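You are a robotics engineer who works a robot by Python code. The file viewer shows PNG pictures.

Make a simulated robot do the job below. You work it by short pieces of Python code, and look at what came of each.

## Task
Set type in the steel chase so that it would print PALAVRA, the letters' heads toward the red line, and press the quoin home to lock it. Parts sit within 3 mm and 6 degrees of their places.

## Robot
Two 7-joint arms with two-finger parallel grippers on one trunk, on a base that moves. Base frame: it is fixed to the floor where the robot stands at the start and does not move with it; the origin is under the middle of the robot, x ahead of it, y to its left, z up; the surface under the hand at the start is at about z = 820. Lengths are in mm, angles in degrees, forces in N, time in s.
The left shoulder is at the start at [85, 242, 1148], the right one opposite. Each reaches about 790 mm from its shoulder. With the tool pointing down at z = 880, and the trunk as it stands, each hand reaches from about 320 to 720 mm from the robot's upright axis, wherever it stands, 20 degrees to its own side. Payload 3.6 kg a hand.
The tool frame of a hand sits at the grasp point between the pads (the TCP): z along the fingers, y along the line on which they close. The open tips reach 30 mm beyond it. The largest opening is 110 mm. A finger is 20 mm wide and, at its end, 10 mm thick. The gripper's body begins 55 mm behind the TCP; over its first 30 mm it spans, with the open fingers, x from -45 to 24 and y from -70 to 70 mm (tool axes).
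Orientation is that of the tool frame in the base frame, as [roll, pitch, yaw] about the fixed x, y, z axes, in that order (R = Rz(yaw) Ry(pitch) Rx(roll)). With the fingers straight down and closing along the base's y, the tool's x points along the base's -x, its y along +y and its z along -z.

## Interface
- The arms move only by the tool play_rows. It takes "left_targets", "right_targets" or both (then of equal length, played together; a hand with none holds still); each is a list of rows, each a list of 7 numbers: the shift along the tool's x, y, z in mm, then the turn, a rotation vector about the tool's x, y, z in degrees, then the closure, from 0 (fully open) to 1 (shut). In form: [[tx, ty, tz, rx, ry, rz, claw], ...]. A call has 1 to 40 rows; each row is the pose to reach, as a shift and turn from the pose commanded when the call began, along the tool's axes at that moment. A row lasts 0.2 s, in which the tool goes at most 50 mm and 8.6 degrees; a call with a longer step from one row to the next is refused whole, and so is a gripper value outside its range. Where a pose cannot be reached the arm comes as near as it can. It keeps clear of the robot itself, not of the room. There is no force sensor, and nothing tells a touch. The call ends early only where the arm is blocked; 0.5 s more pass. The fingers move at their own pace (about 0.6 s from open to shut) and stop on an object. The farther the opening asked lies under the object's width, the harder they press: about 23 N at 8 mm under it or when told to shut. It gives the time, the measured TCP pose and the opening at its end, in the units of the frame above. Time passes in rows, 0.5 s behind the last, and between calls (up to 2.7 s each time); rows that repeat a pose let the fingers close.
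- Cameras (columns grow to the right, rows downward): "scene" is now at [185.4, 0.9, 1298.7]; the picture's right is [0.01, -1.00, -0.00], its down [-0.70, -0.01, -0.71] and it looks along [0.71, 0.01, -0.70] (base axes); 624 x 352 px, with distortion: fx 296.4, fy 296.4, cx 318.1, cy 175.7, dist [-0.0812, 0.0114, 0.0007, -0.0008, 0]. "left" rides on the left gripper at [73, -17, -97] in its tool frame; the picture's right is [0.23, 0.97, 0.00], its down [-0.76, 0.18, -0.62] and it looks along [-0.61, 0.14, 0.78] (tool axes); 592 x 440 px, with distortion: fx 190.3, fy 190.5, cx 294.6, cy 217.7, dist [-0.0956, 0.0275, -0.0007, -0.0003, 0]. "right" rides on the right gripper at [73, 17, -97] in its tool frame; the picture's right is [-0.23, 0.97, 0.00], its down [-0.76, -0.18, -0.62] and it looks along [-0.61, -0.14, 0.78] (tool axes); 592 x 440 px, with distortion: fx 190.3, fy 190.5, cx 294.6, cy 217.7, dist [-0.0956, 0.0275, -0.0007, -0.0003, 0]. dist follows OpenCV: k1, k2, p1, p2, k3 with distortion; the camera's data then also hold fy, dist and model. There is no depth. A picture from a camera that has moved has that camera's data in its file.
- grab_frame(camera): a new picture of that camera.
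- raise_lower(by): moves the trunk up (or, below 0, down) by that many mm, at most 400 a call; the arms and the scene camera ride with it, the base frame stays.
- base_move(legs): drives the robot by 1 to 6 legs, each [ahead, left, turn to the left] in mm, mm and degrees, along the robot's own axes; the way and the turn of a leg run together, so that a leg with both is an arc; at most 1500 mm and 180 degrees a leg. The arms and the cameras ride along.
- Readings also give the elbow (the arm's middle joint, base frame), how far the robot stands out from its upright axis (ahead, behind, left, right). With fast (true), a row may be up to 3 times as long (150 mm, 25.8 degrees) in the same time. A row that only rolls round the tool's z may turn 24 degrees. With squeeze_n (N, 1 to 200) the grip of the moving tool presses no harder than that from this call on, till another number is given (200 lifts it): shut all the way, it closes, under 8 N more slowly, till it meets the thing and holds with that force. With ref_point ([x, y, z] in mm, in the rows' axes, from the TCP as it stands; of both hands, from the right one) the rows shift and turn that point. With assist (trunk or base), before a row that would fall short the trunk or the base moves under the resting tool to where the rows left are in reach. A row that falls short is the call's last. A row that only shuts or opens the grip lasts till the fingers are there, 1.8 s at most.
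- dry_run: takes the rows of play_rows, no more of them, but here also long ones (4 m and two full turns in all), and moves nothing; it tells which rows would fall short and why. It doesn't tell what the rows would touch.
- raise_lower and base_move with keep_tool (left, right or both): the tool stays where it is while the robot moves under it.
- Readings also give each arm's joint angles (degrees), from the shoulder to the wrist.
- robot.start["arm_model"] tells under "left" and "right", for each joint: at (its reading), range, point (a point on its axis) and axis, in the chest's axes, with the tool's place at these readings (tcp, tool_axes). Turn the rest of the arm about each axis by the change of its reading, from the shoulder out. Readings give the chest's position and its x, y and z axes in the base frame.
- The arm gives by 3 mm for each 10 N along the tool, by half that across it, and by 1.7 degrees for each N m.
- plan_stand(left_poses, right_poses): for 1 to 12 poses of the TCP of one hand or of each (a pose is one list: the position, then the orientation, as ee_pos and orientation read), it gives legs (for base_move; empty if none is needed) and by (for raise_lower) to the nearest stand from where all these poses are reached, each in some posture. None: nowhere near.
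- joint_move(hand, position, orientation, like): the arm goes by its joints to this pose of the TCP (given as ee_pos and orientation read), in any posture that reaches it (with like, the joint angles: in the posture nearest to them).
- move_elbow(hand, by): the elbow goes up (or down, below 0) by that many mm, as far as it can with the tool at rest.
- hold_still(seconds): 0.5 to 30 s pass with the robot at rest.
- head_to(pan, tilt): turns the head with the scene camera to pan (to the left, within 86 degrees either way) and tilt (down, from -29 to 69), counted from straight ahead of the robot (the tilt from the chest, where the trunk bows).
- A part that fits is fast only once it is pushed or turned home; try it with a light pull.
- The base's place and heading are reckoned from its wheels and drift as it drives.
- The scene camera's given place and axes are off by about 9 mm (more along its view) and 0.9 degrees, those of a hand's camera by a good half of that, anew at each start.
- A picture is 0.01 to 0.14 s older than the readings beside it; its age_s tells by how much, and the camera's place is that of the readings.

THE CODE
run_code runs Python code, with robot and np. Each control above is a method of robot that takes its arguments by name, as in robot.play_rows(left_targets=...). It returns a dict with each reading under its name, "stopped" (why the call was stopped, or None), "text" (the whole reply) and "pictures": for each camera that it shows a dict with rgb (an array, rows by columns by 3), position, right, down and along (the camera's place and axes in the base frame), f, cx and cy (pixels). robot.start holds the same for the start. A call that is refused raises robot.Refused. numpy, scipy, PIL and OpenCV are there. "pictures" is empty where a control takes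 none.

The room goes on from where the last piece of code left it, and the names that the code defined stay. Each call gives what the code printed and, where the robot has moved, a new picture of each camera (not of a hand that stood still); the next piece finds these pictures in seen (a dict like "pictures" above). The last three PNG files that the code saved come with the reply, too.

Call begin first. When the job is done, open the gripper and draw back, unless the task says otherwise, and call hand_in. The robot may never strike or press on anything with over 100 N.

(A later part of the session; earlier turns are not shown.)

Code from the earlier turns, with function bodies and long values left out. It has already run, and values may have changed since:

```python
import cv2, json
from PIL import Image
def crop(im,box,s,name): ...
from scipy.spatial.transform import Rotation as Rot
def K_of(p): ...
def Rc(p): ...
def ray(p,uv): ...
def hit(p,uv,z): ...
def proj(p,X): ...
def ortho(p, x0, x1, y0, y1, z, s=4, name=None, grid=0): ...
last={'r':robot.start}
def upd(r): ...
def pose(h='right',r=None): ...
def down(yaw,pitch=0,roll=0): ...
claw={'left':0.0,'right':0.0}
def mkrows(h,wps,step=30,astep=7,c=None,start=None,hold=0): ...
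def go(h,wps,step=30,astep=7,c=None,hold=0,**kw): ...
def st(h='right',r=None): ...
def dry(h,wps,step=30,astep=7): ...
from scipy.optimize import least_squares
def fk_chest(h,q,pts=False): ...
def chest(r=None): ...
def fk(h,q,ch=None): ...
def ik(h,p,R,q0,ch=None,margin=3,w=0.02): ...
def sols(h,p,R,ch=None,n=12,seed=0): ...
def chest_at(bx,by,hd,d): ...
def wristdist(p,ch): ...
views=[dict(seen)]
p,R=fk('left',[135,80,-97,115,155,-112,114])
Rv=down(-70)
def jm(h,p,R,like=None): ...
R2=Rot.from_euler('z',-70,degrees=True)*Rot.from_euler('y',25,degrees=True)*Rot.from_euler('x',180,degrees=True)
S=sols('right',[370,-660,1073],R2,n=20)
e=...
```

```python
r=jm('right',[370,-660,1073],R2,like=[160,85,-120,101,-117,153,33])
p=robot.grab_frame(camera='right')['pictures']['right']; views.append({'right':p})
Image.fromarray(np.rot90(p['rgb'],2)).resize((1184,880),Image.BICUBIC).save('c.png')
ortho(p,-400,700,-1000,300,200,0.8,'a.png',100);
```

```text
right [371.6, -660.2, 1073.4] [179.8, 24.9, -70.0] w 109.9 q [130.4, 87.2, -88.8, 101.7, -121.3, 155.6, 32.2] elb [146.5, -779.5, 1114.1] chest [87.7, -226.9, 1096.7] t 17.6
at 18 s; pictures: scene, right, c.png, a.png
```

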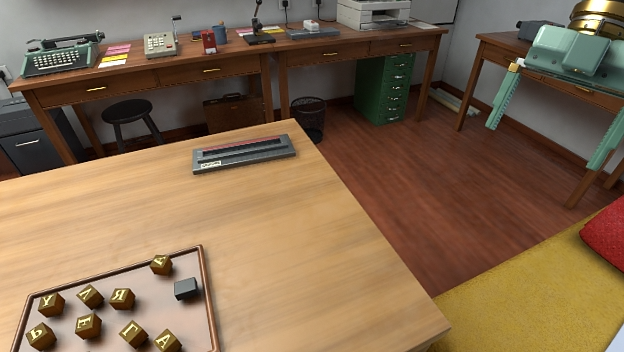

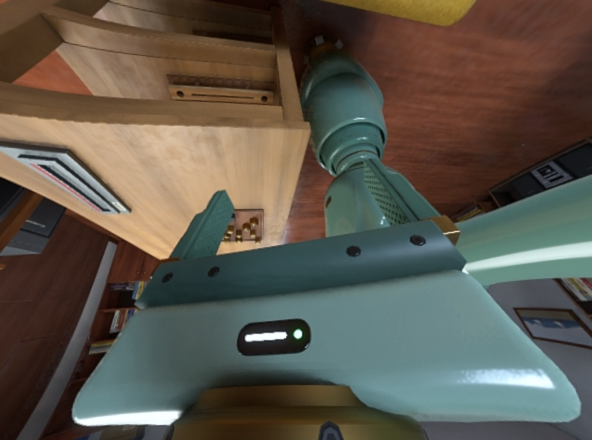

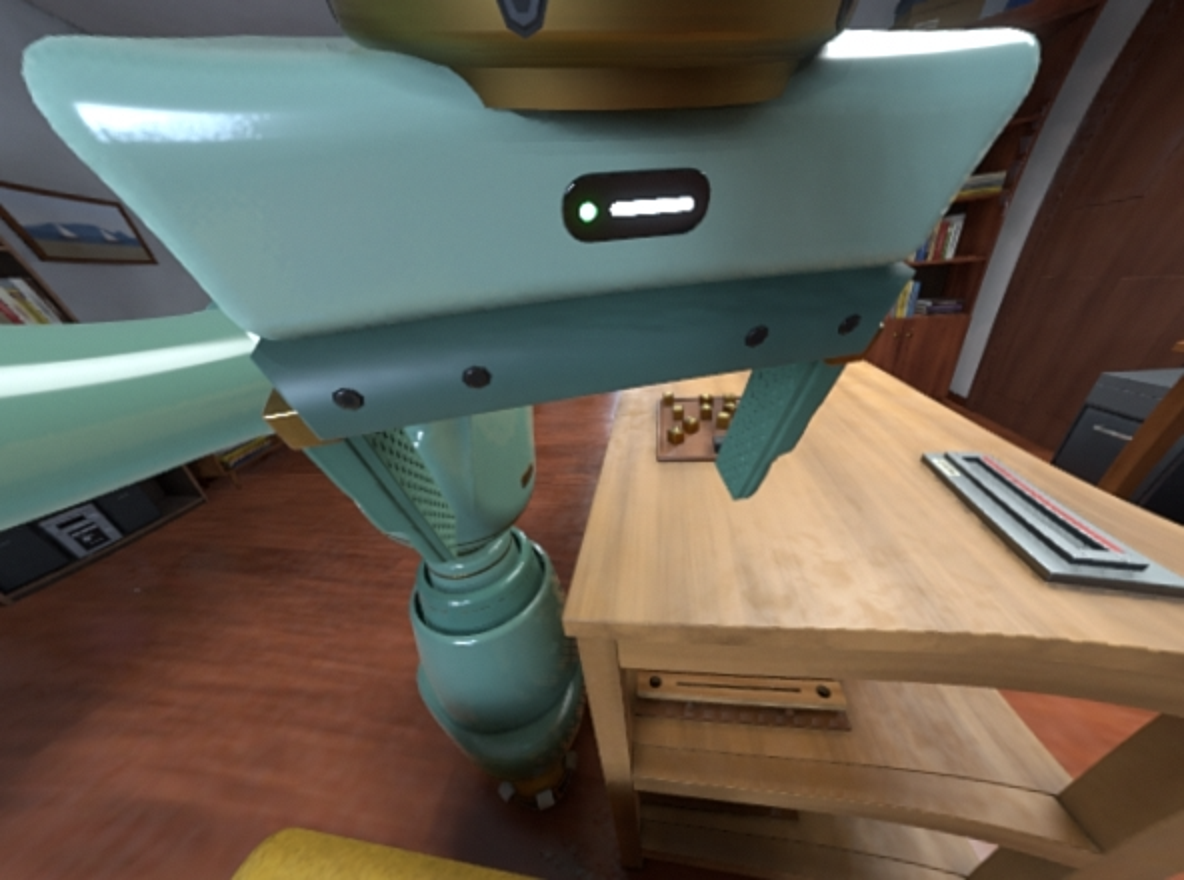

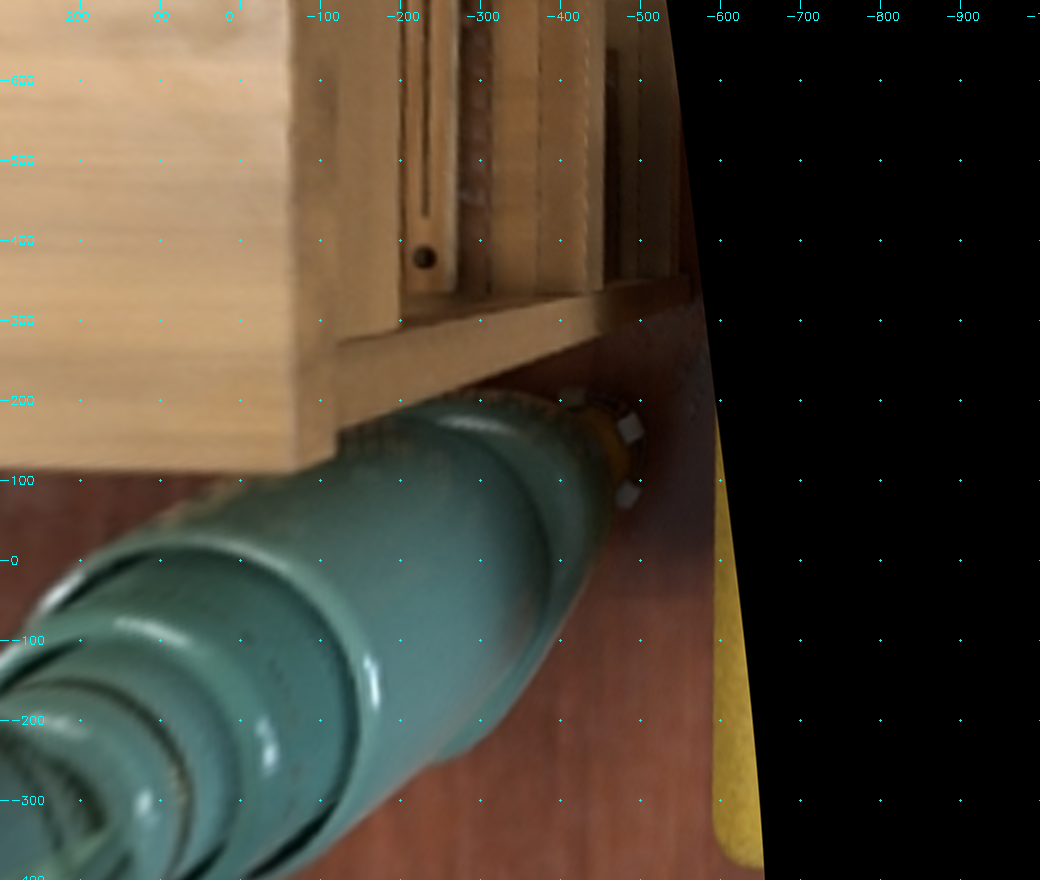

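```python
pts=[[830,-285,870],[810,-465,870],[830,-285,950],[810,-465,950],[405,25,865],[540,-50,865],[410,-170,865],[490,-200,865]]
for by in(-230,-280,-330):
 for hd in(35,45):
  for d in(80,140):
    ch=chest_at(10,by,hd,d)
    print(by,hd,d,[int(wristdist(p,ch)) for p in pts])
ch=chest_at(10,-300,42,110)
for p in ([830,-285,870],[810,-465,870]):
  for yaw in(83,-97):
    for q0 in([100,25,-100,60,-110,80,0],[60,25,-45,60,-150,100,0]):
        q,e=ik('right',np.array(p,float),down(yaw),q0,ch); print(p,yaw,q,round(e,1))
for p in ([410,-170,865],[405,25,865]):
  for yaw in(0,90,180,-90):
        q,e=ik('right',np.array(p,float),down(yaw),[100,25,-100,100,-110,80,0],ch); print(p,yaw,q,round(e,1))
```

```text
-230 35 80 [590, 575, 595, 580, 418, 429, 252, 293]
-230 35 140 [572, 562, 586, 575, 401, 409, 235, 275]
-230 45 80 [567, 566, 572, 570, 371, 385, 208, 255]
-230 45 140 [553, 557, 566, 571, 353, 365, 192, 239]
-280 35 80 [599, 568, 603, 573, 464, 466, 292, 323]
-280 35 140 [580, 553, 593, 567, 448, 447, 275, 305]
-280 45 80 [572, 555, 577, 560, 418, 421, 246, 282]
-280 45 140 [557, 545, 570, 558, 400, 401, 229, 264]
-330 35 80 [611, 565, 616, 570, 511, 506, 334, 358]
-330 35 140 [592, 549, 605, 563, 495, 487, 318, 339]
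-330 45 80 [582, 548, 586, 553, 465, 460, 288, 314]
-330 45 140 [565, 536, 578, 550, 447, 440, 270, 295]
[830, -285, 870] 83 [ 120.01   52.35 -112.48   46.87 -108.72  104.44  -81.28] 0.0
[830, -285, 870] 83 [ 100.07   52.27  -66.85   46.86 -148.31  123.62  -91.6 ] 0.0
[830, -285, 870] -97 [ 114.01   53.35  -98.62   46.8  -120.42  110.03   96.62] 0.0
[830, -285, 870] -97 [  95.03   50.47  -54.1    46.8  -161.    129.63   83.25] 0.0
[810, -465, 870] 83 [ 124.54   77.91 -107.99   60.38 -122.18  110.6   -94.91] 0.0
[810, -465, 870] 83 [  84.91   76.39  -53.35   60.37 -145.64  124.75 -103.45] 0.0
[810, -465, 870] -97 [ 114.47   78.31  -94.32   60.3  -127.6   113.88   83.4 ] 0.0
[810, -465, 870] -97 [  71.92   72.52  -31.4    60.29 -161.    133.74   69.04] 0.0
[410, -170, 865] 0 [ 109.19   49.23  -87.32  138.9  -122.65  112.01   95.2 ] 0.0
[410, -170, 865] 90 [ 121.29   48.68 -100.24  138.92 -114.6   100.28   10.12] 0.0
[410, -170, 865] 180 [ 129.6    47.25 -109.15  138.95 -109.3    92.25  -77.21] 0.0
[410, -170, 865] -90 [ 135.53   45.59 -115.55  138.94 -105.41   86.26 -165.63] 0.0
[405, 25, 865] 0 [ 111.47   16.5   -91.47   97.12 -120.8   108.39   87.81] 0.0
[405, 25, 865] 90 [ 118.99   15.73 -100.52   97.13 -109.47   97.81    1.76] 0.0
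[405, 25, 865] 180 [ 123.01   14.86 -105.39   97.17 -103.51   92.31  -86.81] 0.0
[405, 25, 865] -90 [ 133.56   11.45 -117.86  100.98  -90.05   76.09 -169.  ] 16.8
at 18 s; pictures: none, as the robot has not moved
```

```python
r=upd(robot.base_move(legs=[[0,-90,0],[0,0,42]])); print(r['text'])
r=upd(robot.head_to(pan=-35,tilt=42))
```

```text
time: 20.6
left_ee_pos: [102.1, 220.6, 1050.9]
left_orientation: [-160.2, -8.5, -102.4]
left_width: 110.0
left_joint angles: [128.9, 80.1, -90.6, 114.9, 154.8, -113.0, 114.8]
left_elbow: [-222.8, 212.7, 1126.5]
right_ee_pos: [562.6, -396.6, 1072.5]
right_orientation: [179.9, 24.9, -28.7]
right_width: 109.9
right_joint angles: [130.9, 87.1, -88.7, 101.6, -122.2, 156.8, 31.3]
right_elbow: [476.3, -634.4, 1109.2]
trunk travel left (down, up): [-207.0, 556.0]
robot x, y, heading: [-4.7, -316.5, 41.3]
stands out: [481.0, 310.0, 610.0, 612.0]
chest position: [66.4, -257.9, 1094.7]
chest axes: [[0.7299, 0.6388, -0.2432], [-0.6587, 0.7524, -0.0004], [0.1827, 0.1605, 0.97]]
head pan, tilt: [-25.1, 40.1]
at 22 s; pictures: scene, right, left
```

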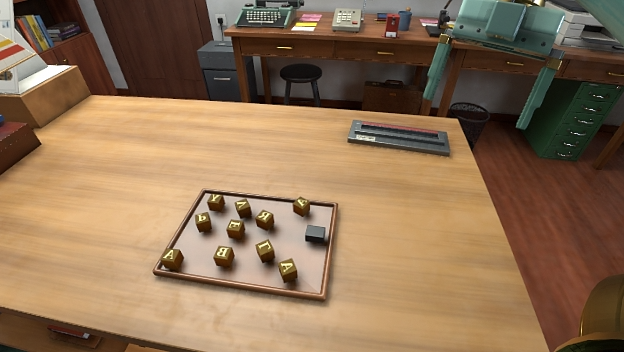

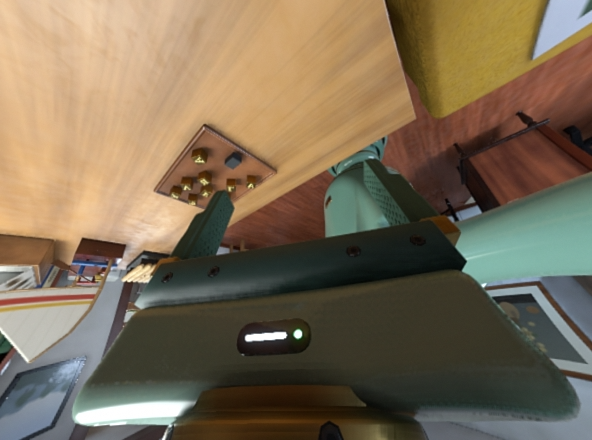

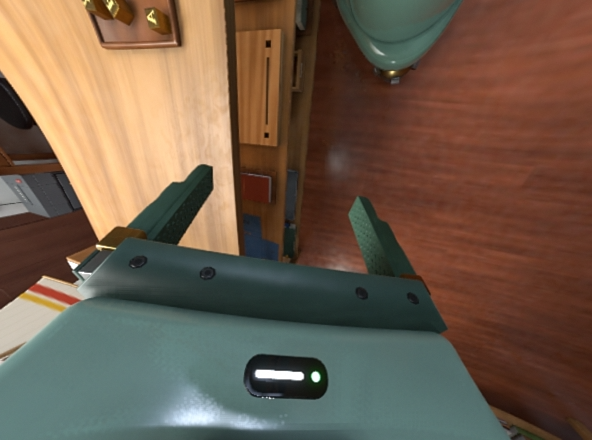

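```python
r=upd(robot.base_move(legs=[[11,-10,0]]))
r=upd(robot.raise_lower(by=-65)); print(r['text'])
w=[([640,-380,1010],down(-29)),([720,-375,980],down(-97))]
print(dry('right',w)['text'])
w2=[([640,-380,1010],down(-29)),([720,-375,980],down(83))]
print(dry('right',w2)['text'])
```

```text
time: 24.6
left_ee_pos: [116.1, 221.3, 986.4]
left_orientation: [-160.1, -8.3, -102.3]
left_width: 110.0
left_joint angles: [98.3, 83.0, -52.5, 120.4, 156.3, -118.8, 121.4]
left_elbow: [-202.8, 224.5, 1038.1]
right_ee_pos: [579.1, -395.3, 1008.4]
right_orientation: [-179.9, 24.9, -28.8]
right_width: 109.9
right_joint angles: [132.8, 91.5, -85.4, 106.7, -122.1, 157.7, 31.6]
right_elbow: [490.5, -635.8, 1043.4]
trunk travel left (down, up): [-151.0, 612.0]
robot x, y, heading: [12.1, -315.8, 41.1]
stands out: [481.0, 307.0, 617.0, 614.0]
chest position: [98.6, -241.8, 1036.9]
chest axes: [[0.7148, 0.6256, -0.3124], [-0.6586, 0.7525, 0.0001], [0.2351, 0.2057, 0.9499]]
head pan, tilt: [-35.0, 42.1]
every row is in reach
every row is in reach
at 25 s; pictures: scene, right, left
```

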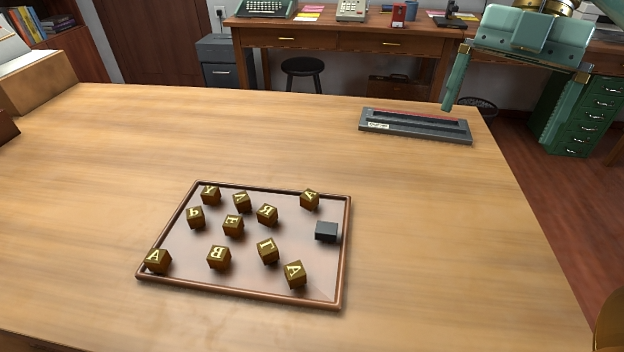

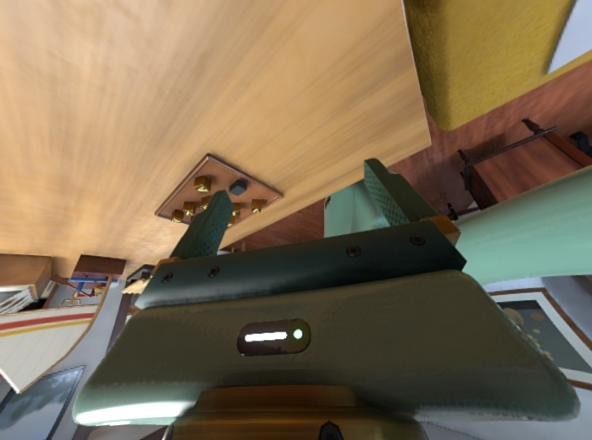

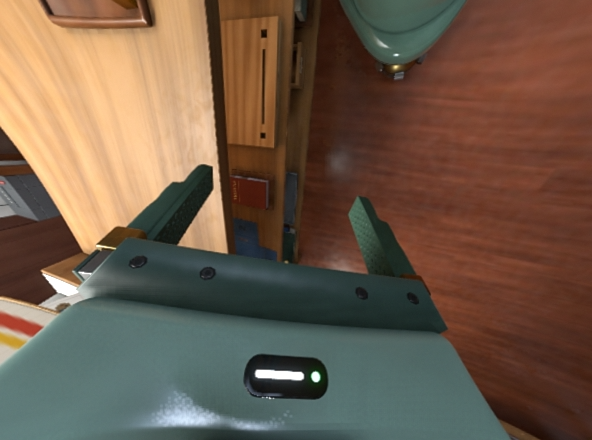

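```python
r=go('right',[([640,-380,1010],down(-29)),([720,-375,980],down(83))]); st()
w=[([805,-380,930],down(83))]
print(dry('right',w)['text'])
r=go('right',w); st()
def snap(cam='right'):
    p=robot.grab_frame(camera=cam)['pictures'][cam]; p=dict(p)
    p['tcp']=pose('right'); p['w']=last['r']['right_width']
    return p
def big(p,name='c.png',s=2): Image.fromarray(cv2.resize(p['rgb'],None,fx=s,fy=s,interpolation=cv2.INTER_CUBIC)).save(name)
CH=[snap()]
big(CH[-1]); ortho(CH[-1],730,890,-520,-220,835,4,'a.png',20);
```

```text
right [717.6, -375.8, 979.0] [-179.8, 0.1, 83.4] w 109.9 q [137.0, 76.8, -102.0, 88.8, -135.0, 136.4, -81.4] elb [530.4, -577.8, 1080.2] chest [95.9, -244.6, 1044.9] t 29.1
every row is in reach
right [806.2, -380.5, 931.1] [179.9, 0.1, 82.7] w 109.9 q [125.2, 66.7, -101.0, 62.2, -128.0, 121.1, -88.1] elb [558.7, -527.8, 1078.8] chest [96.4, -244.2, 1044.6] t 31.2
at 31 s; pictures: scene, right, c.png, a.png
```

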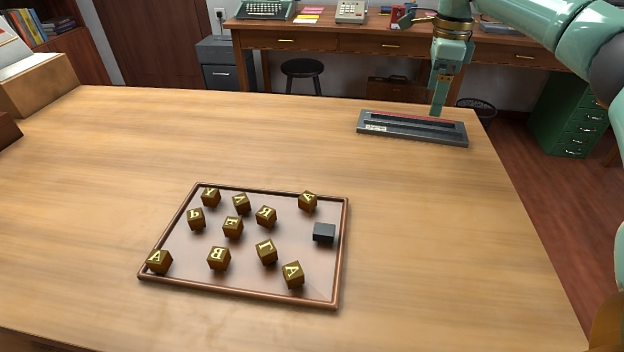

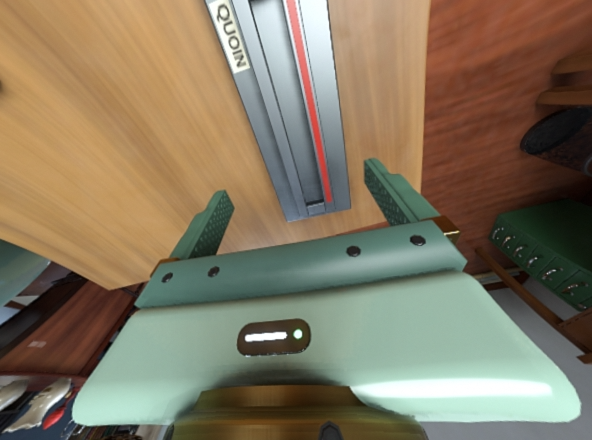

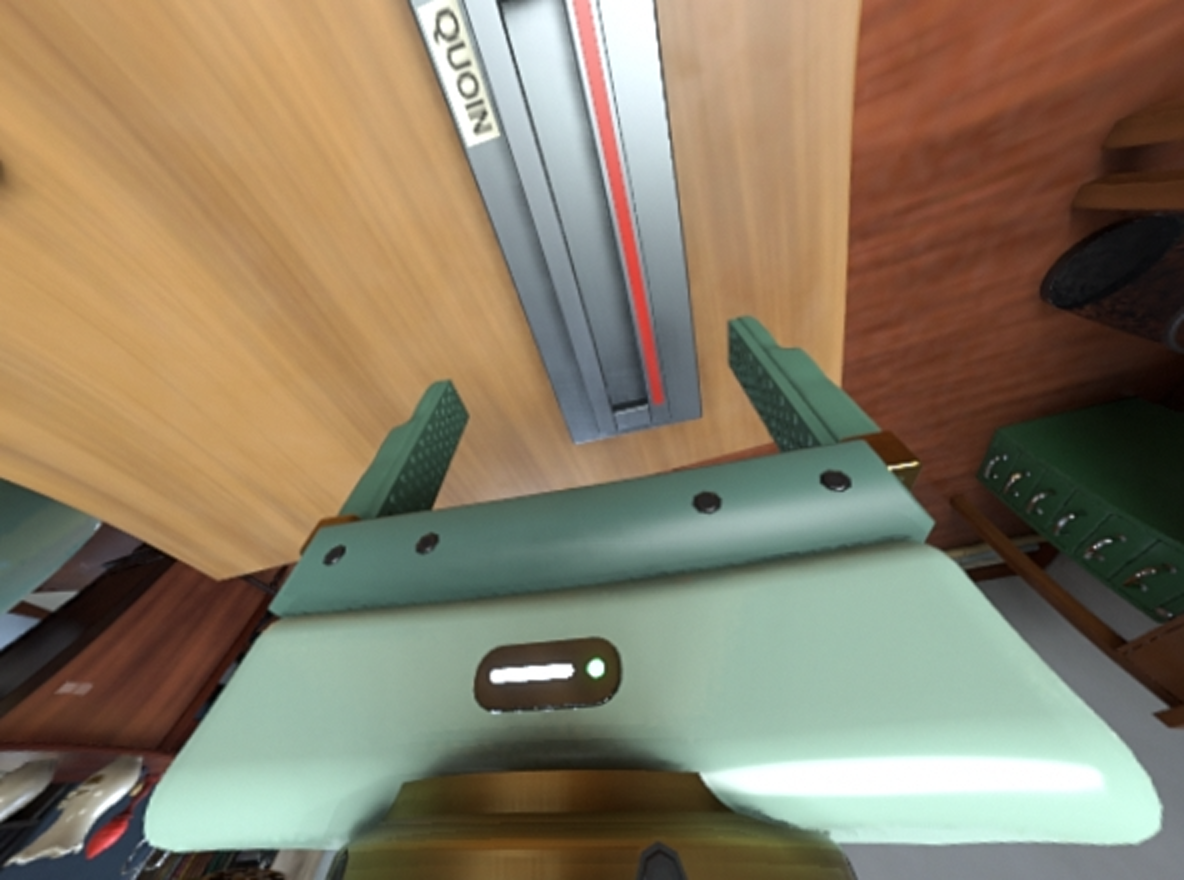

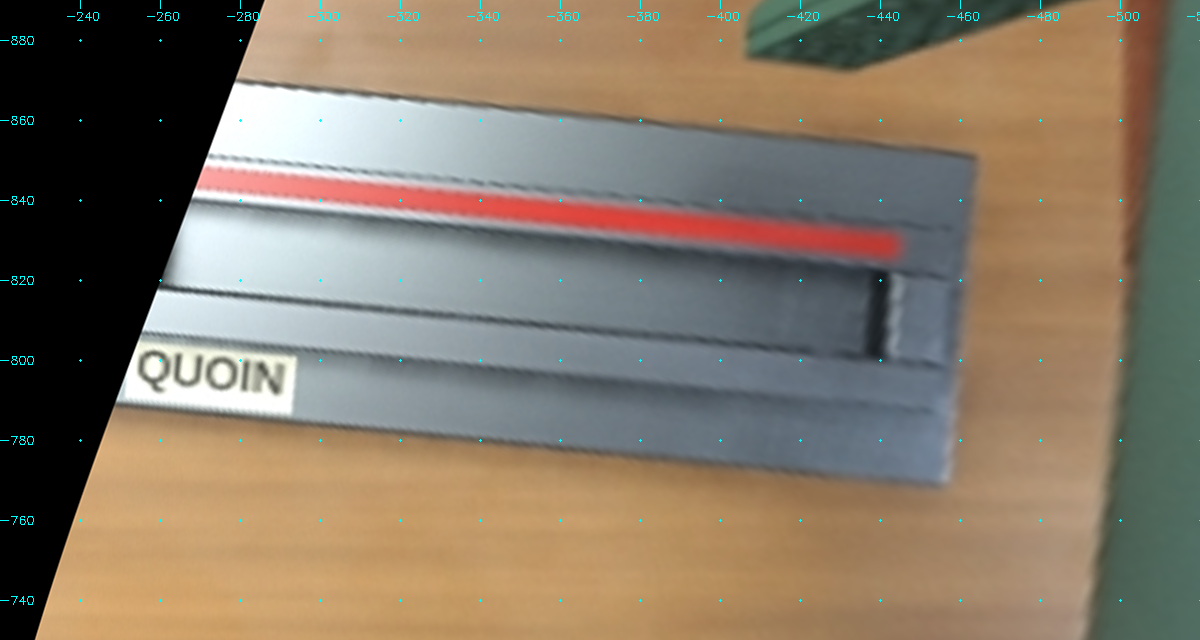

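```python
def tilt(yaw,pitch=0,roll=0):
    return Rot.from_euler('z',yaw,degrees=True)*Rot.from_euler('y',pitch,degrees=True)*Rot.from_euler('x',180+roll,degrees=True)
def visit(p,R,lst,hold=2):
    t=dry('right',[(p,R)])['text']
    if 'every row' not in t: print('skip',p,t); return
    go('right',[(p,R)],hold=hold); st(); lst.append(snap())
visit([805,-325,925],down(83),CH)
visit([790,-390,895],down(83),CH)
visit([800,-340,930],tilt(83,-22),CH)
visit([770,-330,940],down(135),CH)
visit([790,-360,940],down(30),CH)
visit([790,-350,950],down(-7),CH)
visit([800,-370,930],down(-97),CH)
visit([810,-330,900],down(-97),CH)
visit([800,-350,930],tilt(-97,-22),CH)
visit([790,-360,930],tilt(-97,0,-18),CH)
def sheet(L,name,cols=3,box=(0,0,592,300)):
    ims=[p['rgb'][box[1]:box[3],box[0]:box[2]] for p in L]
    while len(ims)%cols: ims.append(ims[0]*0)
    Image.fromarray(np.vstack([np.hstack(ims[i:i+cols]) for i in range(0,len(ims),cols)])).save(name)
sheet(CH,'a.png')
```

```text
right [804.3, -325.0, 924.4] [-179.9, -0.1, 83.3] w 109.9 q [121.9, 60.3, -98.9, 60.5, -125.8, 119.1, -82.5] elb [570.8, -488.0, 1079.1] chest [96.4, -244.4, 1044.7] t 32.2
right [790.3, -389.1, 894.4] [-180.0, -0.1, 82.7] w 109.9 q [120.2, 72.2, -98.6, 70.8, -126.0, 115.9, -81.7] elb [549.5, -553.0, 1062.3] chest [96.3, -243.5, 1044.2] t 33.4
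right [802.1, -342.0, 930.7] [179.8, -21.8, 83.0] w 109.9 q [115.8, 73.6, -87.6, 69.0, -107.9, 102.5, -77.7] elb [546.0, -557.1, 1057.0] chest [96.4, -243.8, 1044.2] t 34.6
right [765.8, -330.1, 939.2] [179.7, 0.0, 135.1] w 109.9 q [127.5, 66.5, -101.5, 74.6, -126.2, 121.9, -128.2] elb [559.7, -524.4, 1086.2] chest [96.4, -244.0, 1044.3] t 36.9
right [791.9, -358.2, 940.7] [-179.7, 0.3, 30.2] w 109.9 q [119.7, 66.4, -90.1, 66.2, -135.4, 128.0, -34.8] elb [558.2, -521.4, 1071.2] chest [96.4, -243.8, 1044.2] t 40.8
right [790.3, -350.6, 951.2] [179.7, -0.4, -7.3] w 109.9 q [117.8, 65.6, -85.2, 67.1, -140.2, 131.8, 1.5] elb [563.4, -517.9, 1067.9] chest [96.3, -244.0, 1044.3] t 42.5
right [798.9, -370.9, 929.8] [179.8, 0.0, -97.0] w 109.9 q [106.7, 66.2, -72.7, 64.2, -146.3, 132.8, 86.3] elb [562.9, -519.4, 1047.8] chest [95.4, -245.4, 1048.5] t 45.8
right [810.7, -328.3, 899.6] [179.7, 0.0, -97.0] w 109.9 q [102.6, 59.3, -70.7, 58.7, -145.3, 127.4, 90.7] elb [572.3, -485.0, 1037.0] chest [95.3, -245.7, 1048.6] t 46.7
right [800.4, -352.0, 930.3] [-179.4, -21.9, -97.1] w 109.9 q [123.9, 52.9, -107.4, 55.5, -147.6, 138.4, 83.8] elb [576.4, -455.5, 1091.4] chest [95.3, -245.6, 1046.3] t 48.0
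right [790.6, -358.6, 929.7] [161.7, 0.1, -97.2] w 109.9 q [123.3, 54.5, -106.8, 39.0, -126.0, 141.5, 69.0] elb [578.0, -459.1, 1085.6] chest [96.5, -244.8, 1042.0] t 49.5
at 50 s; pictures: scene, right, a.png
```

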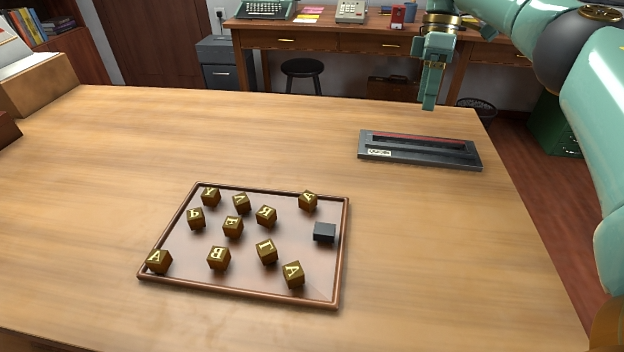

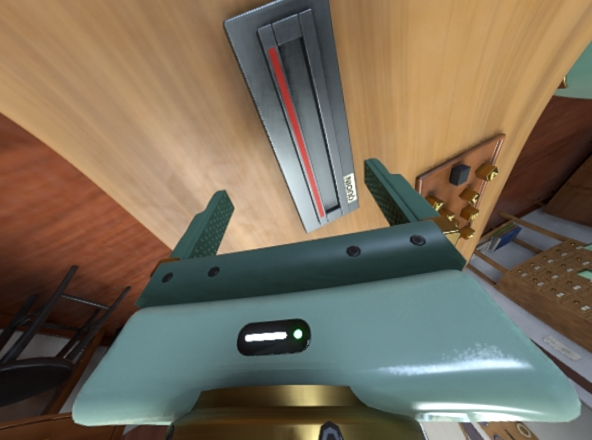

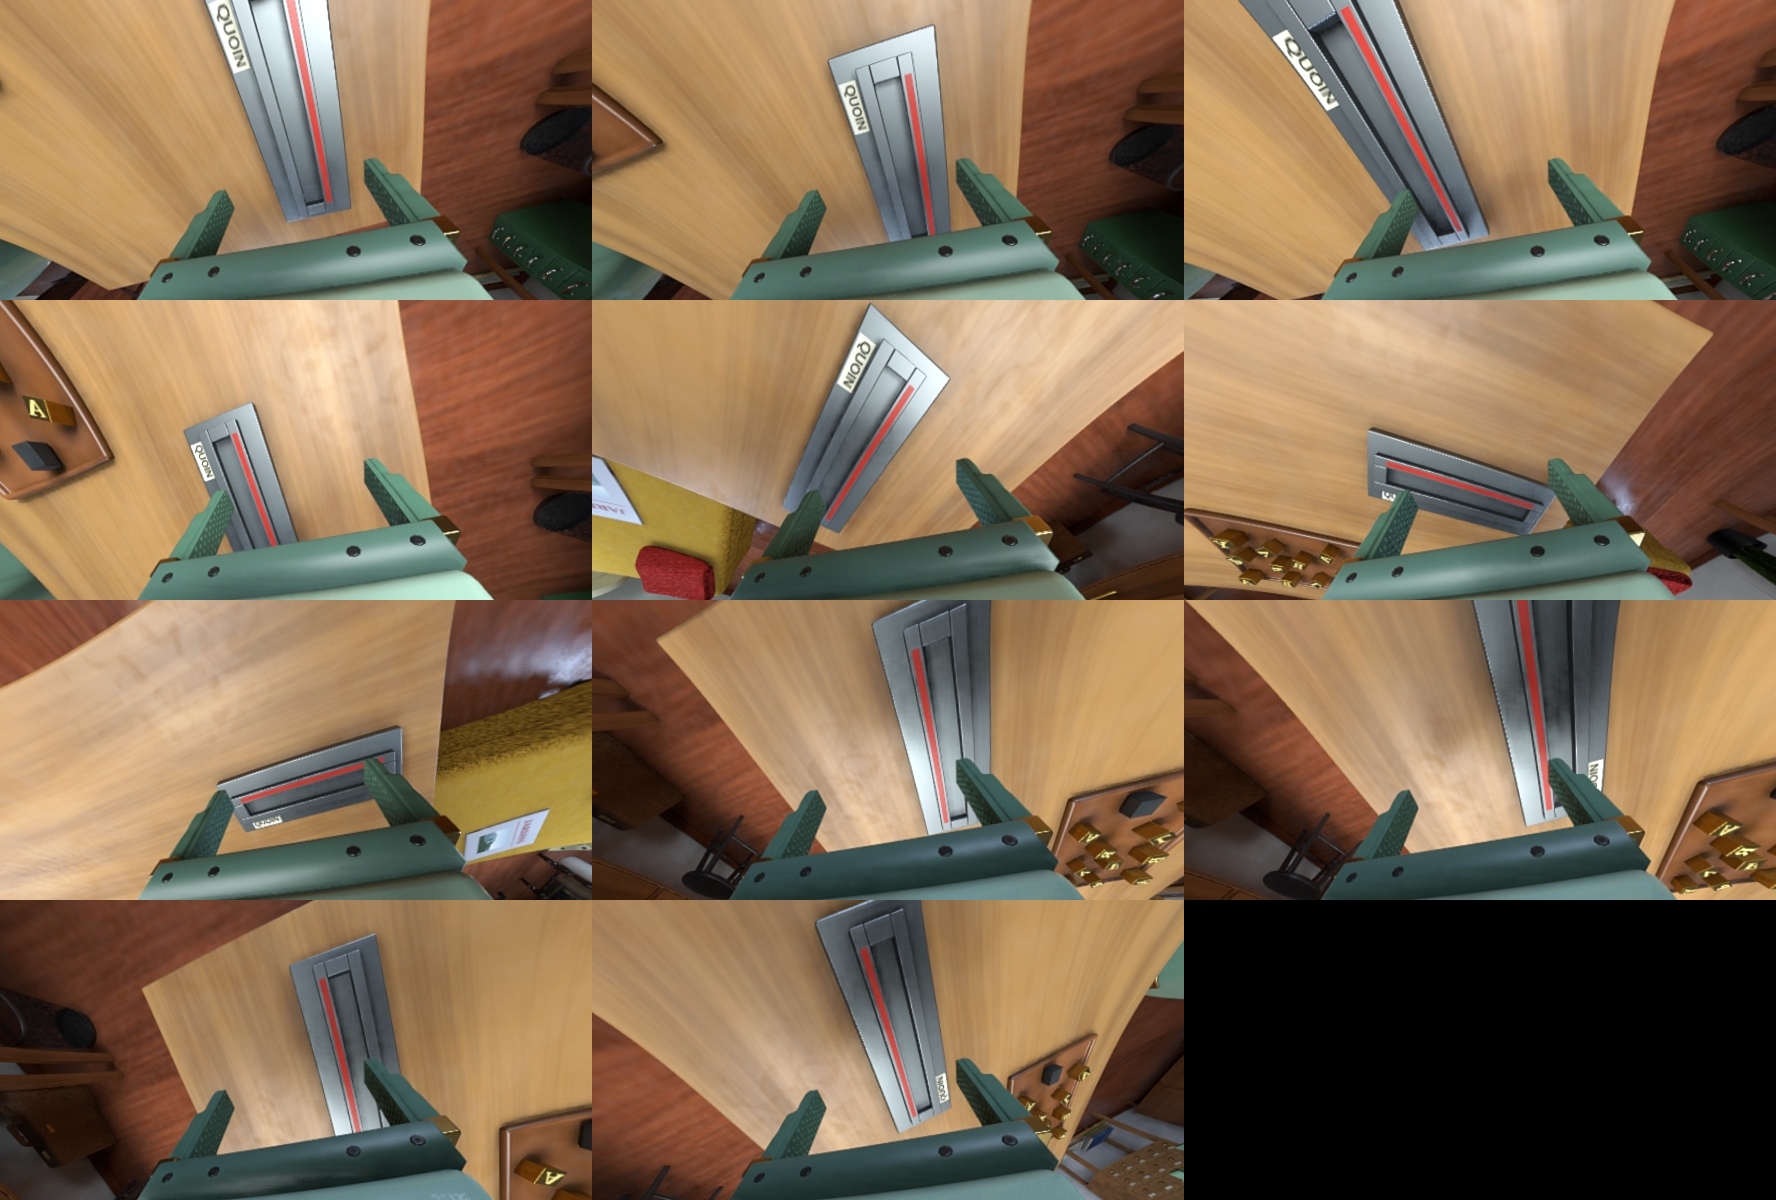

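```python
os_=[ortho(p,660,900,-520,-200,835,1.6,None,40) for p in CH]
for i,o in enumerate(os_): cv2.putText(o,str(i),(240,60),0,1.2,(255,0,0),2)
os_.append(ortho(seen['scene'],660,900,-520,-200,835,1.6,None,40))
Image.fromarray(np.vstack([np.hstack(os_[i:i+3]) for i in range(0,12,3)])).save('a.png')
print(last['r']['text'])
```

```text
time: 49.5
left_ee_pos: [116.1, 219.5, 985.7]
left_orientation: [-160.1, -8.4, -102.3]
left_width: 110.0
left_joint angles: [93.6, 82.7, -49.3, 120.4, 154.9, -118.1, 120.7]
left_elbow: [-202.2, 225.1, 1042.2]
right_ee_pos: [790.6, -358.6, 929.7]
right_orientation: [161.7, 0.1, -97.2]
right_width: 109.9
right_joint angles: [123.3, 54.5, -106.8, 39.0, -126.0, 141.5, 69.0]
right_elbow: [578.0, -459.1, 1085.6]
right joints allow a turn about the tool's z of: [110.0, -240.0]
trunk travel left (down, up): [-158.0, 605.0]
robot x, y, heading: [11.9, -315.9, 41.1]
stands out: [652.0, 307.0, 617.0, 643.0]
chest position: [96.5, -244.8, 1042.0]
chest axes: [[0.7167, 0.6272, -0.3048], [-0.6586, 0.7525, 0.0], [0.2294, 0.2008, 0.9524]]
head pan, tilt: [-35.0, 42.1]
at 50 s; pictures: a.png
```

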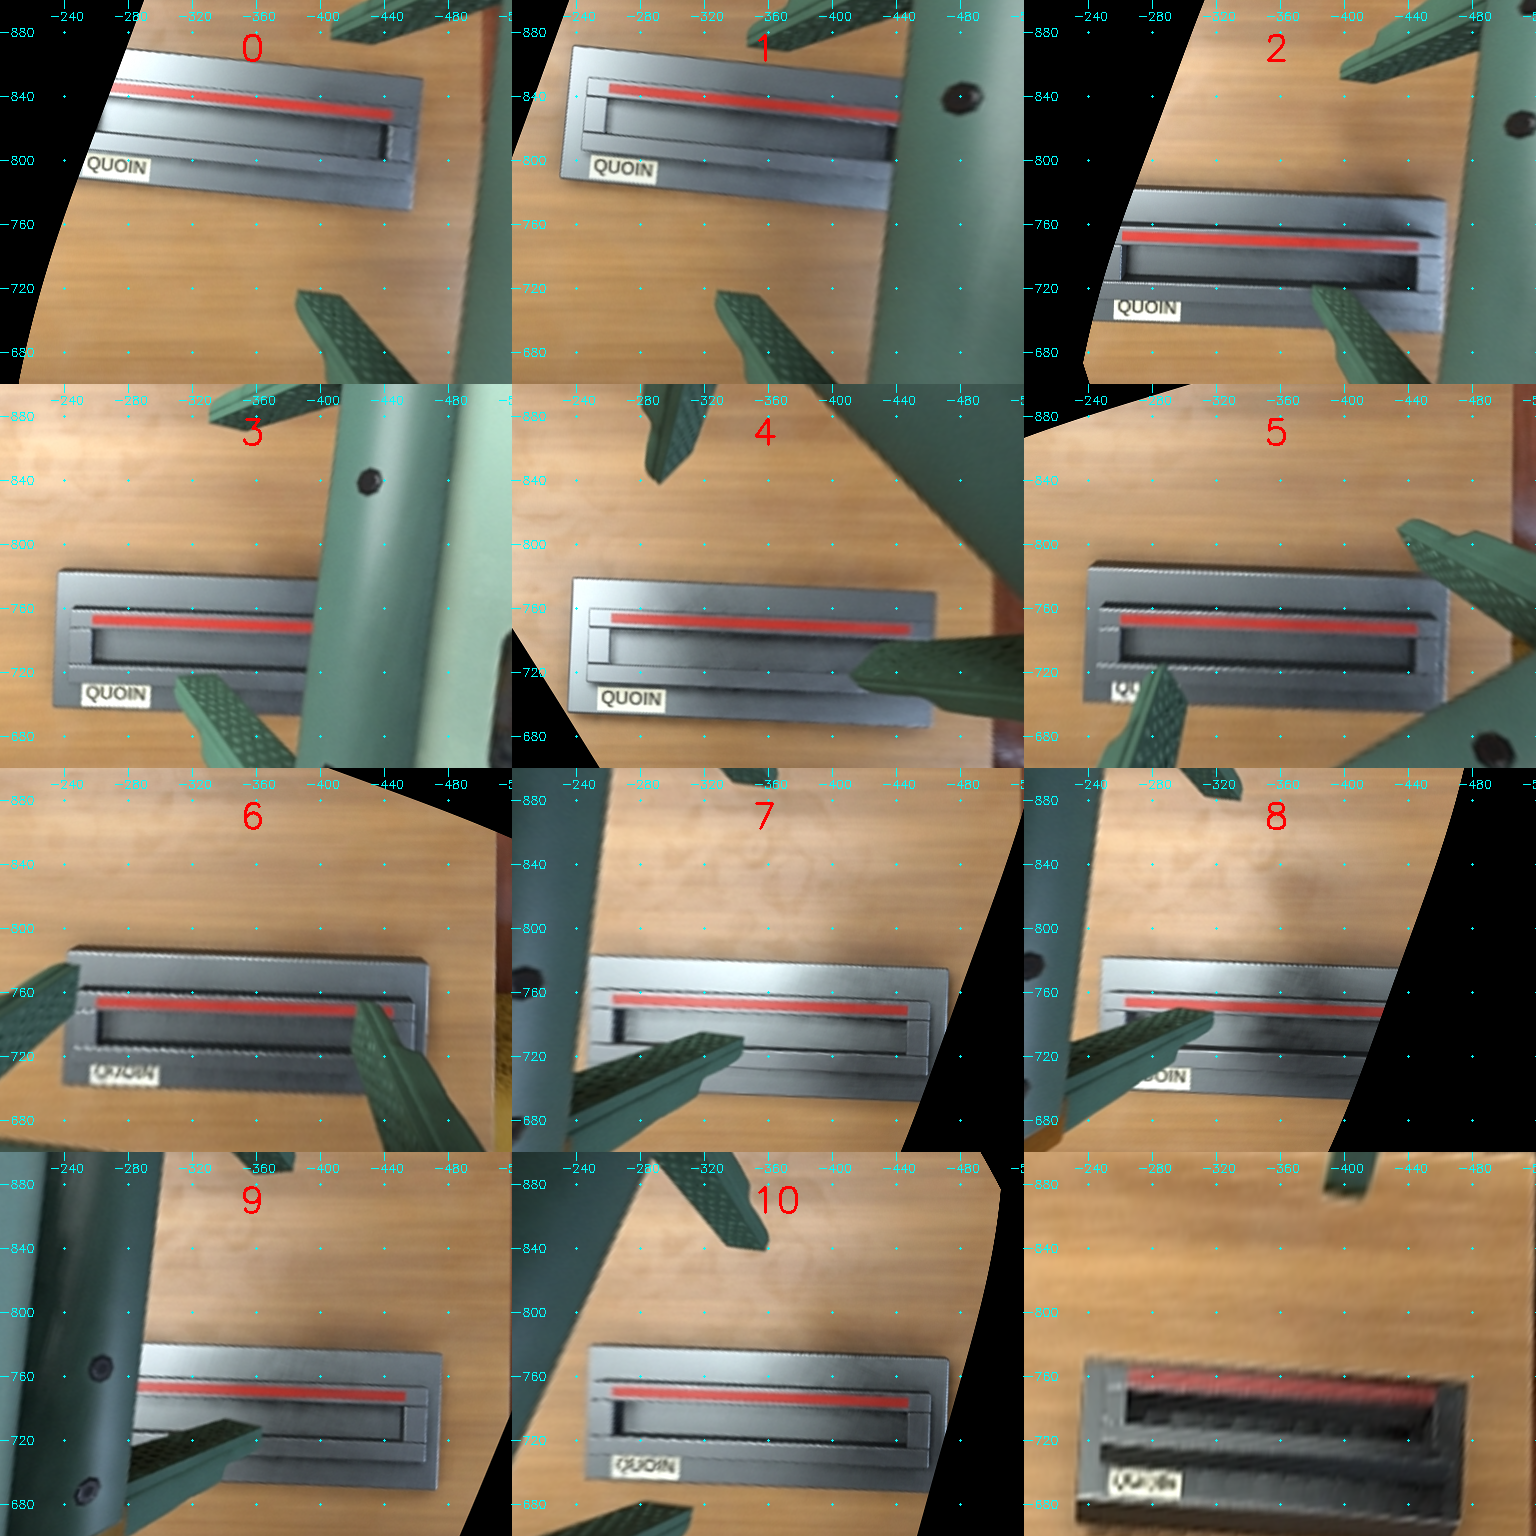

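```python
for p in CH:
    t,R=p['tcp']; print(R.inv().apply(p['position']-t),np.degrees((R.inv()*Rot.from_matrix(Rc(p))).as_rotvec()),p['age_s'])
def contour_of(score,th,seed_uv=None,up=4,minarea=30):
    s=cv2.resize(score.astype(np.float32),None,fx=up,fy=up,interpolation=cv2.INTER_CUBIC)
    cs,_=cv2.findContours((s>th).astype(np.uint8),cv2.RETR_EXTERNAL,cv2.CHAIN_APPROX_NONE)
    cs=[c for c in cs if cv2.contourArea(c)>minarea*up*up]
    return [(c[:,0,:]+0.5)/up-0.5 for c in cs]
def redc(p,near):
    im=p['rgb'].astype(np.float32); sc=im[...,0]-im[...,1]
    # region mask around stripe
    poly=proj(p,near); m=np.zeros(sc.shape,np.uint8); cv2.fillPoly(m,[np.round(poly).astype(np.int32)],1)
    v=sc[m>0]; hi=np.percentile(v[v>45],60)
    cs=contour_of(sc*m,hi*0.5)
    return np.vstack(cs)
def rectpts(c,ang,L,W,z,n=12):
    u=np.array([np.cos(np.radians(ang)),np.sin(np.radians(ang))]); v=np.array([-u[1],u[0]])
    cs=[c+u*a*L/2+v*b*W/2 for a,b in((-1,-1),(1,-1),(1,1),(-1,1))]
    out=[cs[i]+(cs[(i+1)%4]-cs[i])*k/n for i in range(4) for k in range(n)]
    return np.c_[out,np.full(4*n,z)]
REDS=[]
for i,p in enumerate(CH):
    c,a=(np.array([836,-354.]),84.5) if i<2 else (np.array([750,-354.]),88)
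    REDS.append(redc(p,rectpts(c,a,205,20,836)))
    X=hit(p,REDS[-1],836); rr=cv2.minAreaRect(X[:,:2].astype(np.float32)); print(i,np.round(rr[0],1),np.round(rr[1],1),round(rr[2],2))
```

```text
[ 72.48  18.69 -95.19] [-27.3  -34.59  98.69] 0.024
[ 72.67  16.99 -96.4 ] [-27.32 -34.49  98.9 ] 0.027
[ 72.71  16.92 -97.87] [-27.3  -34.52  98.67] 0.013
[ 73.96  17.18 -96.8 ] [-27.42 -34.54  98.67] 0.033
[ 71.03  19.81 -99.5 ] [-27.27 -34.52  98.75] 0.04
[ 73.3   17.22 -96.38] [-27.46 -34.64  98.73] 0.017
[ 71.79  16.59 -95.62] [-27.42 -34.66  98.54] 0.022
[ 71.1   14.88 -95.35] [-27.57 -34.42  98.68] 0.031
[ 72.91  17.45 -96.31] [-27.45 -34.42  98.64] 0.034
[ 73.37  16.74 -98.94] [-27.28 -34.52  98.65] 0.037
[ 73.24  18.66 -96.24] [-27.48 -34.52  98.75] 0.041
0 [ 837.  -356.7] [175.8   6.7] 84.37
1 [ 836.1 -350.4] [180.6   6.5] 84.31
2 [ 750.1 -352.6] [182.5   6.3] 87.88
3 [ 750.9 -325.9] [136.6   6.7] 88.05
4 [ 750.2 -354.6] [185.4   6.6] 87.7
5 [ 750.8 -352.5] [184.6   7.2] 88.09
6 [ 751.9 -341. ] [161.4   7. ] 88.09
7 [ 752.5 -355.3] [183.3   6.3] 87.68
8 [ 751. -344.] [161.3   6.3] 87.76
9 [ 750.7 -369.7] [166.4   6.7] 87.84
10 [ 747.3 -355.4] [184.    6.4] 87.81
at 50 s; pictures: none, as the robot has not moved
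```

```python
g=robot.grab_frame(camera='right'); print(g.keys(), g['text'])
print(g['pictures']['right']['position'],CH[-1]['position'],seen['right']['position'])
for i in range(4):
    r=upd(robot.hold_still(seconds=0.5)); g=robot.grab_frame(camera='right')['pictures']['right']
    t,R=pose(); print(t,r['right_orientation'],g['position'],R.inv().apply(g['position']-t),np.degrees((R.inv()*Rot.from_matrix(Rc(g))).as_rotvec()))
```

```text
dict_keys(['stopped', 'text', 'taken', 'pictures']) taken
[ 793.8 -433.  1026.8] [ 793.8 -433.  1026.8] [ 793.8 -433.  1026.8]
[ 790.6 -358.7  929.6] [161.8, 0.1, -97.1] [ 793.8 -432.9 1026.8] [ 73.07  18.67 -96.31] [-27.45 -34.48  98.9 ]
[ 790.7 -358.7  929.7] [161.8, 0.1, -97.1] [ 793.8 -432.9 1026.8] [ 73.08  18.73 -96.19] [-27.44 -34.49  98.9 ]
[ 790.7 -358.7  929.7] [161.8, 0.1, -97.1] [ 793.8 -432.9 1026.8] [ 73.08  18.73 -96.19] [-27.44 -34.48  98.9 ]
[ 790.7 -358.7  929.6] [161.8, 0.1, -97.1] [ 793.8 -432.9 1026.8] [ 73.08  18.76 -96.28] [-27.44 -34.48  98.9 ]
at 52 s; pictures: scene
```

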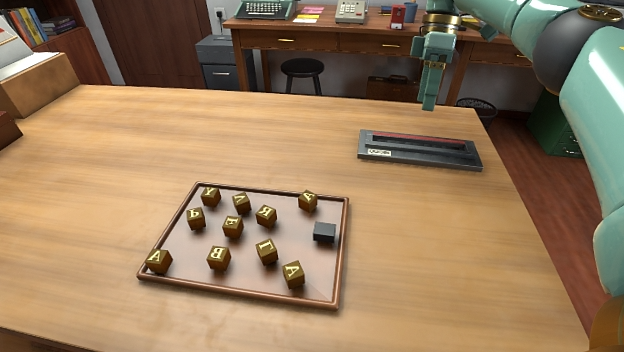

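```python
targets=[([805,-325,925],down(83)),([790,-390,895],down(83)),([800,-340,930],tilt(83,-22)),([770,-330,940],down(135)),([790,-360,940],down(30)),([790,-350,950],down(-7)),([800,-370,930],down(-97)),([810,-330,900],down(-97)),([800,-350,930],tilt(-97,-22)),([790,-360,930],tilt(-97,0,-18))]
def comp(a,b): return (a[0]+a[1].apply(b[0]),a[1]*b[1])
def inv(a): return (-a[1].inv().apply(a[0]),a[1].inv())
chain=[(np.zeros(3),Rot.identity())]
for k,(p,R) in enumerate(targets):
    chain.append(comp(chain[-1],comp(inv(CH[k]['tcp']),(np.array(p,float),R))))
def T6(x): return (np.array(x[:3]),Rot.from_rotvec(np.radians(x[3:6])))
def err(a,b): return np.r_[a[0]-b[0],np.degrees((a[1]*b[1].inv()).as_rotvec())]
def f(x):
    T0=comp(CH[0]['tcp'],T6(x))
    return np.concatenate([err(CH[k]['tcp'],comp(T0,chain[k]))*[1,1,1,5,5,5] for k in range(11)])
s=least_squares(f,np.zeros(6)); print(s.x)
T0=comp(CH[0]['tcp'],T6(s.x))
CAMN=(np.array([73,17,-97.]),Rot.from_rotvec(np.radians([-27.38,-34.52,98.71])))
for k in range(11):
    c=comp(T0,chain[k]); CH[k]['cmd']=c
    tc=comp((CH[k]['position'],Rot.from_matrix(Rc(CH[k]))),inv(CAMN))
    print(k,c[0],'tcp-cmd',err(CH[k]['tcp'],c),'cam-cmd',err(tc,c))
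```

```text
[-0.31 -0.06  0.24 -0.04  0.1  -0.02]
0 [ 806.1  -380.8   930.86] tcp-cmd [ 0.1   0.3   0.24 -0.1   0.05 -0.02] cam-cmd [ 1.55 -0.39 -1.56 -0.07  0.13 -0.03]
1 [ 804.89 -325.29  924.85] tcp-cmd [-0.59  0.29 -0.45  0.01  0.14  0.28] cam-cmd [-0.76  0.13 -1.14  0.07  0.08  0.11]
2 [ 790.34 -390.22  895.43] tcp-cmd [-0.04  1.12 -1.03  0.11  0.12 -0.02] cam-cmd [-0.2   0.92 -0.2   0.17  0.17  0.01]
3 [ 799.95 -341.05  930.96] tcp-cmd [ 2.15 -0.95 -0.26 -0.11 -0.04 -0.09] cam-cmd [ 2.47 -0.11 -0.06 -0.15 -0.04 -0.06]
4 [ 767.83 -329.12  940.3 ] tcp-cmd [-2.03 -0.98 -1.1   0.1  -0.25  0.01] cam-cmd [ 1.13 -0.39  1.33  0.12 -0.16 -0.04]
5 [ 792.03 -359.02  941.05] tcp-cmd [-0.13  0.82 -0.35  0.21  0.16  0.21] cam-cmd [ 0.02  0.76 -0.81  0.17  0.27  0.16]
6 [ 790.14 -350.78  950.31] tcp-cmd [ 0.16  0.18  0.89 -0.13 -0.2  -0.09] cam-cmd [-1.19  0.8  -0.34 -0.01 -0.1   0.02]
7 [ 799.79 -370.11  929.03] tcp-cmd [-0.89 -0.79  0.77 -0.11  0.   -0.09] cam-cmd [ 1.11  1.04 -0.83 -0.01  0.14 -0.01]
8 [ 810.83 -329.14  899.31] tcp-cmd [-0.13  0.84  0.29 -0.07  0.3  -0.09] cam-cmd [-0.82  1.03 -0.43 -0.07  0.37  0.01]
9 [ 800.   -350.89  929.63] tcp-cmd [ 0.4  -1.11  0.67 -0.04 -0.27  0.03] cam-cmd [ 0.73 -0.88  2.59 -0.12 -0.31  0.1 ]
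10 [ 789.6  -358.89  929.37] tcp-cmd [ 1.    0.29  0.33  0.09  0.02 -0.17] cam-cmd [-0.89  0.39  0.21  0.16  0.08 -0.21]
at 52 s; pictures: none, as the robot has not moved
```

```python
def labc(p,near):
    im=p['rgb'].astype(np.float32)
    poly=proj(p,near); m=np.zeros(im.shape[:2],np.uint8); cv2.fillPoly(m,[np.round(poly).astype(np.int32)],1)
    sc=im[...,1]
    v=sc[m>0]; hi=np.percentile(v,85); lo=np.percentile(v,15)
    return sc*m,hi,lo
def withpose(p,T,X=None):
    X=X or CAMC
    c=comp(T,X); M=c[1].as_matrix()
    q=dict(p); q['position']=c[0]; q['right'],q['down'],q['along']=M[:,0],M[:,1],M[:,2]; return q
def normpts(p,uv):
    n=cv2.undistortPointsIter(np.array(uv,float).reshape(-1,1,2),K_of(p),np.array(p['dist'],float),None,None,(3,100,1e-9)).reshape(-1,2)
    return np.c_[n,np.ones(len(n))]
# clean stripe contours: drop points by occluders / picture border
RN=[]
occl={0:'L',1:'R',3:'R',6:'R',8:'R',9:'L'}
for i,p in enumerate(CH):
    uv=REDS[i]; X=hit(p,uv,836); y=X[:,1]
    keep=np.ones(len(uv),bool)
    if occl.get(i)=='L': keep&=y<y.max()-8
    if occl.get(i)=='R': keep&=y>y.min()+(8 if i!=6 else 12)
    if i==8: keep&=~((y<-295)&(y>-325))
    end=(y>y.max()-1.5)|(y<y.min()+1.5)
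    idx=np.where(keep&(end|(np.arange(len(uv))%6==0)))[0]
    RN.append(normpts(p,uv[idx]))
def rectres(P2,c,ang,L,W):
    u=np.array([np.cos(np.radians(ang)),np.sin(np.radians(ang))]); v=np.array([-u[1],u[0]])
    a=np.abs((P2-c)@u)-L/2; b=np.abs((P2-c)@v)-W/2
    return np.maximum(a,b)
def ba(src,free=False):
    def f(x):
        X=comp(CAMN,T6(x[:6])); out=[]
        for i,p in enumerate(CH):
            T=p[src]
            if free: T=comp(T,T6(x[15+6*i:21+6*i]))
            c=comp(T,X); d=c[1].apply(RN[i]); Pw=c[0]+d*((x[14]-c[0][2])/d[:,2])[:,None]
            cc=x[6:9] if i<2 else x[9:12]
            out.append(rectres(Pw[:,:2],cc[:2],cc[2],x[12],x[13])/0.3*0.25)
        out.append(x[:3]/3.5); out.append(x[3:6]/0.4)
        if free: out.append((x[15:].reshape(-1,6)/[.4,.4,.4,.1,.1,.1]).ravel())
        return np.concatenate(out)
    x0=np.r_[np.zeros(6),836,-354,84.3,750.5,-354,87.9,184,6.5,836,np.zeros(66 if free else 0)]
    s=least_squares(f,x0,loss='soft_l1',max_nfev=40)
    cov=np.linalg.inv(s.jac.T@s.jac)
    print(src,free,'cost',s.cost,'\n',s.x[:15],'\n',np.sqrt(np.diag(cov))[:15])
    return s
s1=ba('cmd'); s2=ba('tcp'); s3=ba('cmd',True); print(s3.x[15:].reshape(-1,6))
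```

```text
cmd False cost 317.2957608632972 
 [   1.11    9.86   -5.18    0.89    0.09    0.05  837.33 -354.53   84.16  750.37 -354.63   87.87  183.33    5.91  844.7 ] 
 [0.32 0.49 0.45 0.12 0.08 0.09 0.1  0.21 0.1  0.12 0.11 0.09 0.52 0.06 0.42]
tcp False cost 182.9149065109973 
 [  -1.37    4.47   -6.6     0.06    0.6     0.36  837.65 -354.95   84.46  748.58 -354.13   87.78  190.74    6.08  836.88] 
 [0.32 0.47 0.38 0.1  0.07 0.09 0.09 0.23 0.09 0.11 0.11 0.07 0.51 0.05 0.4 ]
cmd True cost 57.42903764855218 
 [   0.65    5.89   -7.31   -0.01    0.16    0.02  837.69 -354.3    84.32  749.84 -354.62   87.9   186.24    5.98  842.47] 
 [0.65 1.   1.28 0.19 0.2  0.25 0.57 0.48 0.29 0.38 0.28 0.28 1.41 0.07 1.27]
[[ 0.04  0.4   0.02 -0.03  0.01  0.06]
 [-0.04 -0.4   0.03  0.03 -0.01 -0.04]
 [ 0.21 -0.11 -0.68  0.03  0.01  0.02]
 [-0.18  2.22  0.13 -0.08 -0.03  0.01]
 [ 0.2  -0.12 -0.    0.02  0.01 -0.04]
 [-0.01 -0.2   0.47  0.03  0.03 -0.02]
 [-0.26  0.26  0.04 -0.06 -0.01  0.02]
 [ 0.12  0.06  0.02 -0.    0.02 -0.03]
 [ 0.02  0.29 -0.07 -0.02 -0.   -0.02]
 [ 0.12 -0.73  0.03  0.05  0.01 -0.03]
 [-0.29 -0.15 -0.26  0.01 -0.05  0.08]]
at 52 s; pictures: none, as the robot has not moved
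```

```python
go('right',[([720,-360,960],down(-97)),([600,-370,950],down(-60))],hold=2); st()
def grip(w,h='right',n=3,**kw):
    c=float(np.clip(1-w/110,0,1)); claw[h]=c
    r=upd(robot.play_rows(**{h+'_targets':[[0,0,0,0,0,0,c]]*n},**kw)); return r
FG=[snap()]
for w in(80,50,26,0):
    grip(w); print(w,last['r']['right_width']); FG.append(snap())
ims=[cv2.resize(p['rgb'][140:270,170:440],None,fx=3,fy=3,interpolation=cv2.INTER_CUBIC) for p in FG]
ims.append(ims[0]*0)
Image.fromarray(np.vstack([np.hstack(ims[i:i+2]) for i in(0,2,4)])).save('a.png')
```

```text
right [599.9, -370.5, 950.1] [179.8, -0.2, -59.7] w 109.9 q [131.4, 88.9, -93.3, 120.5, -130.8, 137.2, 82.2] elb [502.4, -625.5, 1052.3] chest [96.5, -244.9, 1042.0] t 53.9
80 80.1
50 49.8
26 26.0
0 0.0
at 58 s; pictures: scene, right, a.png
```

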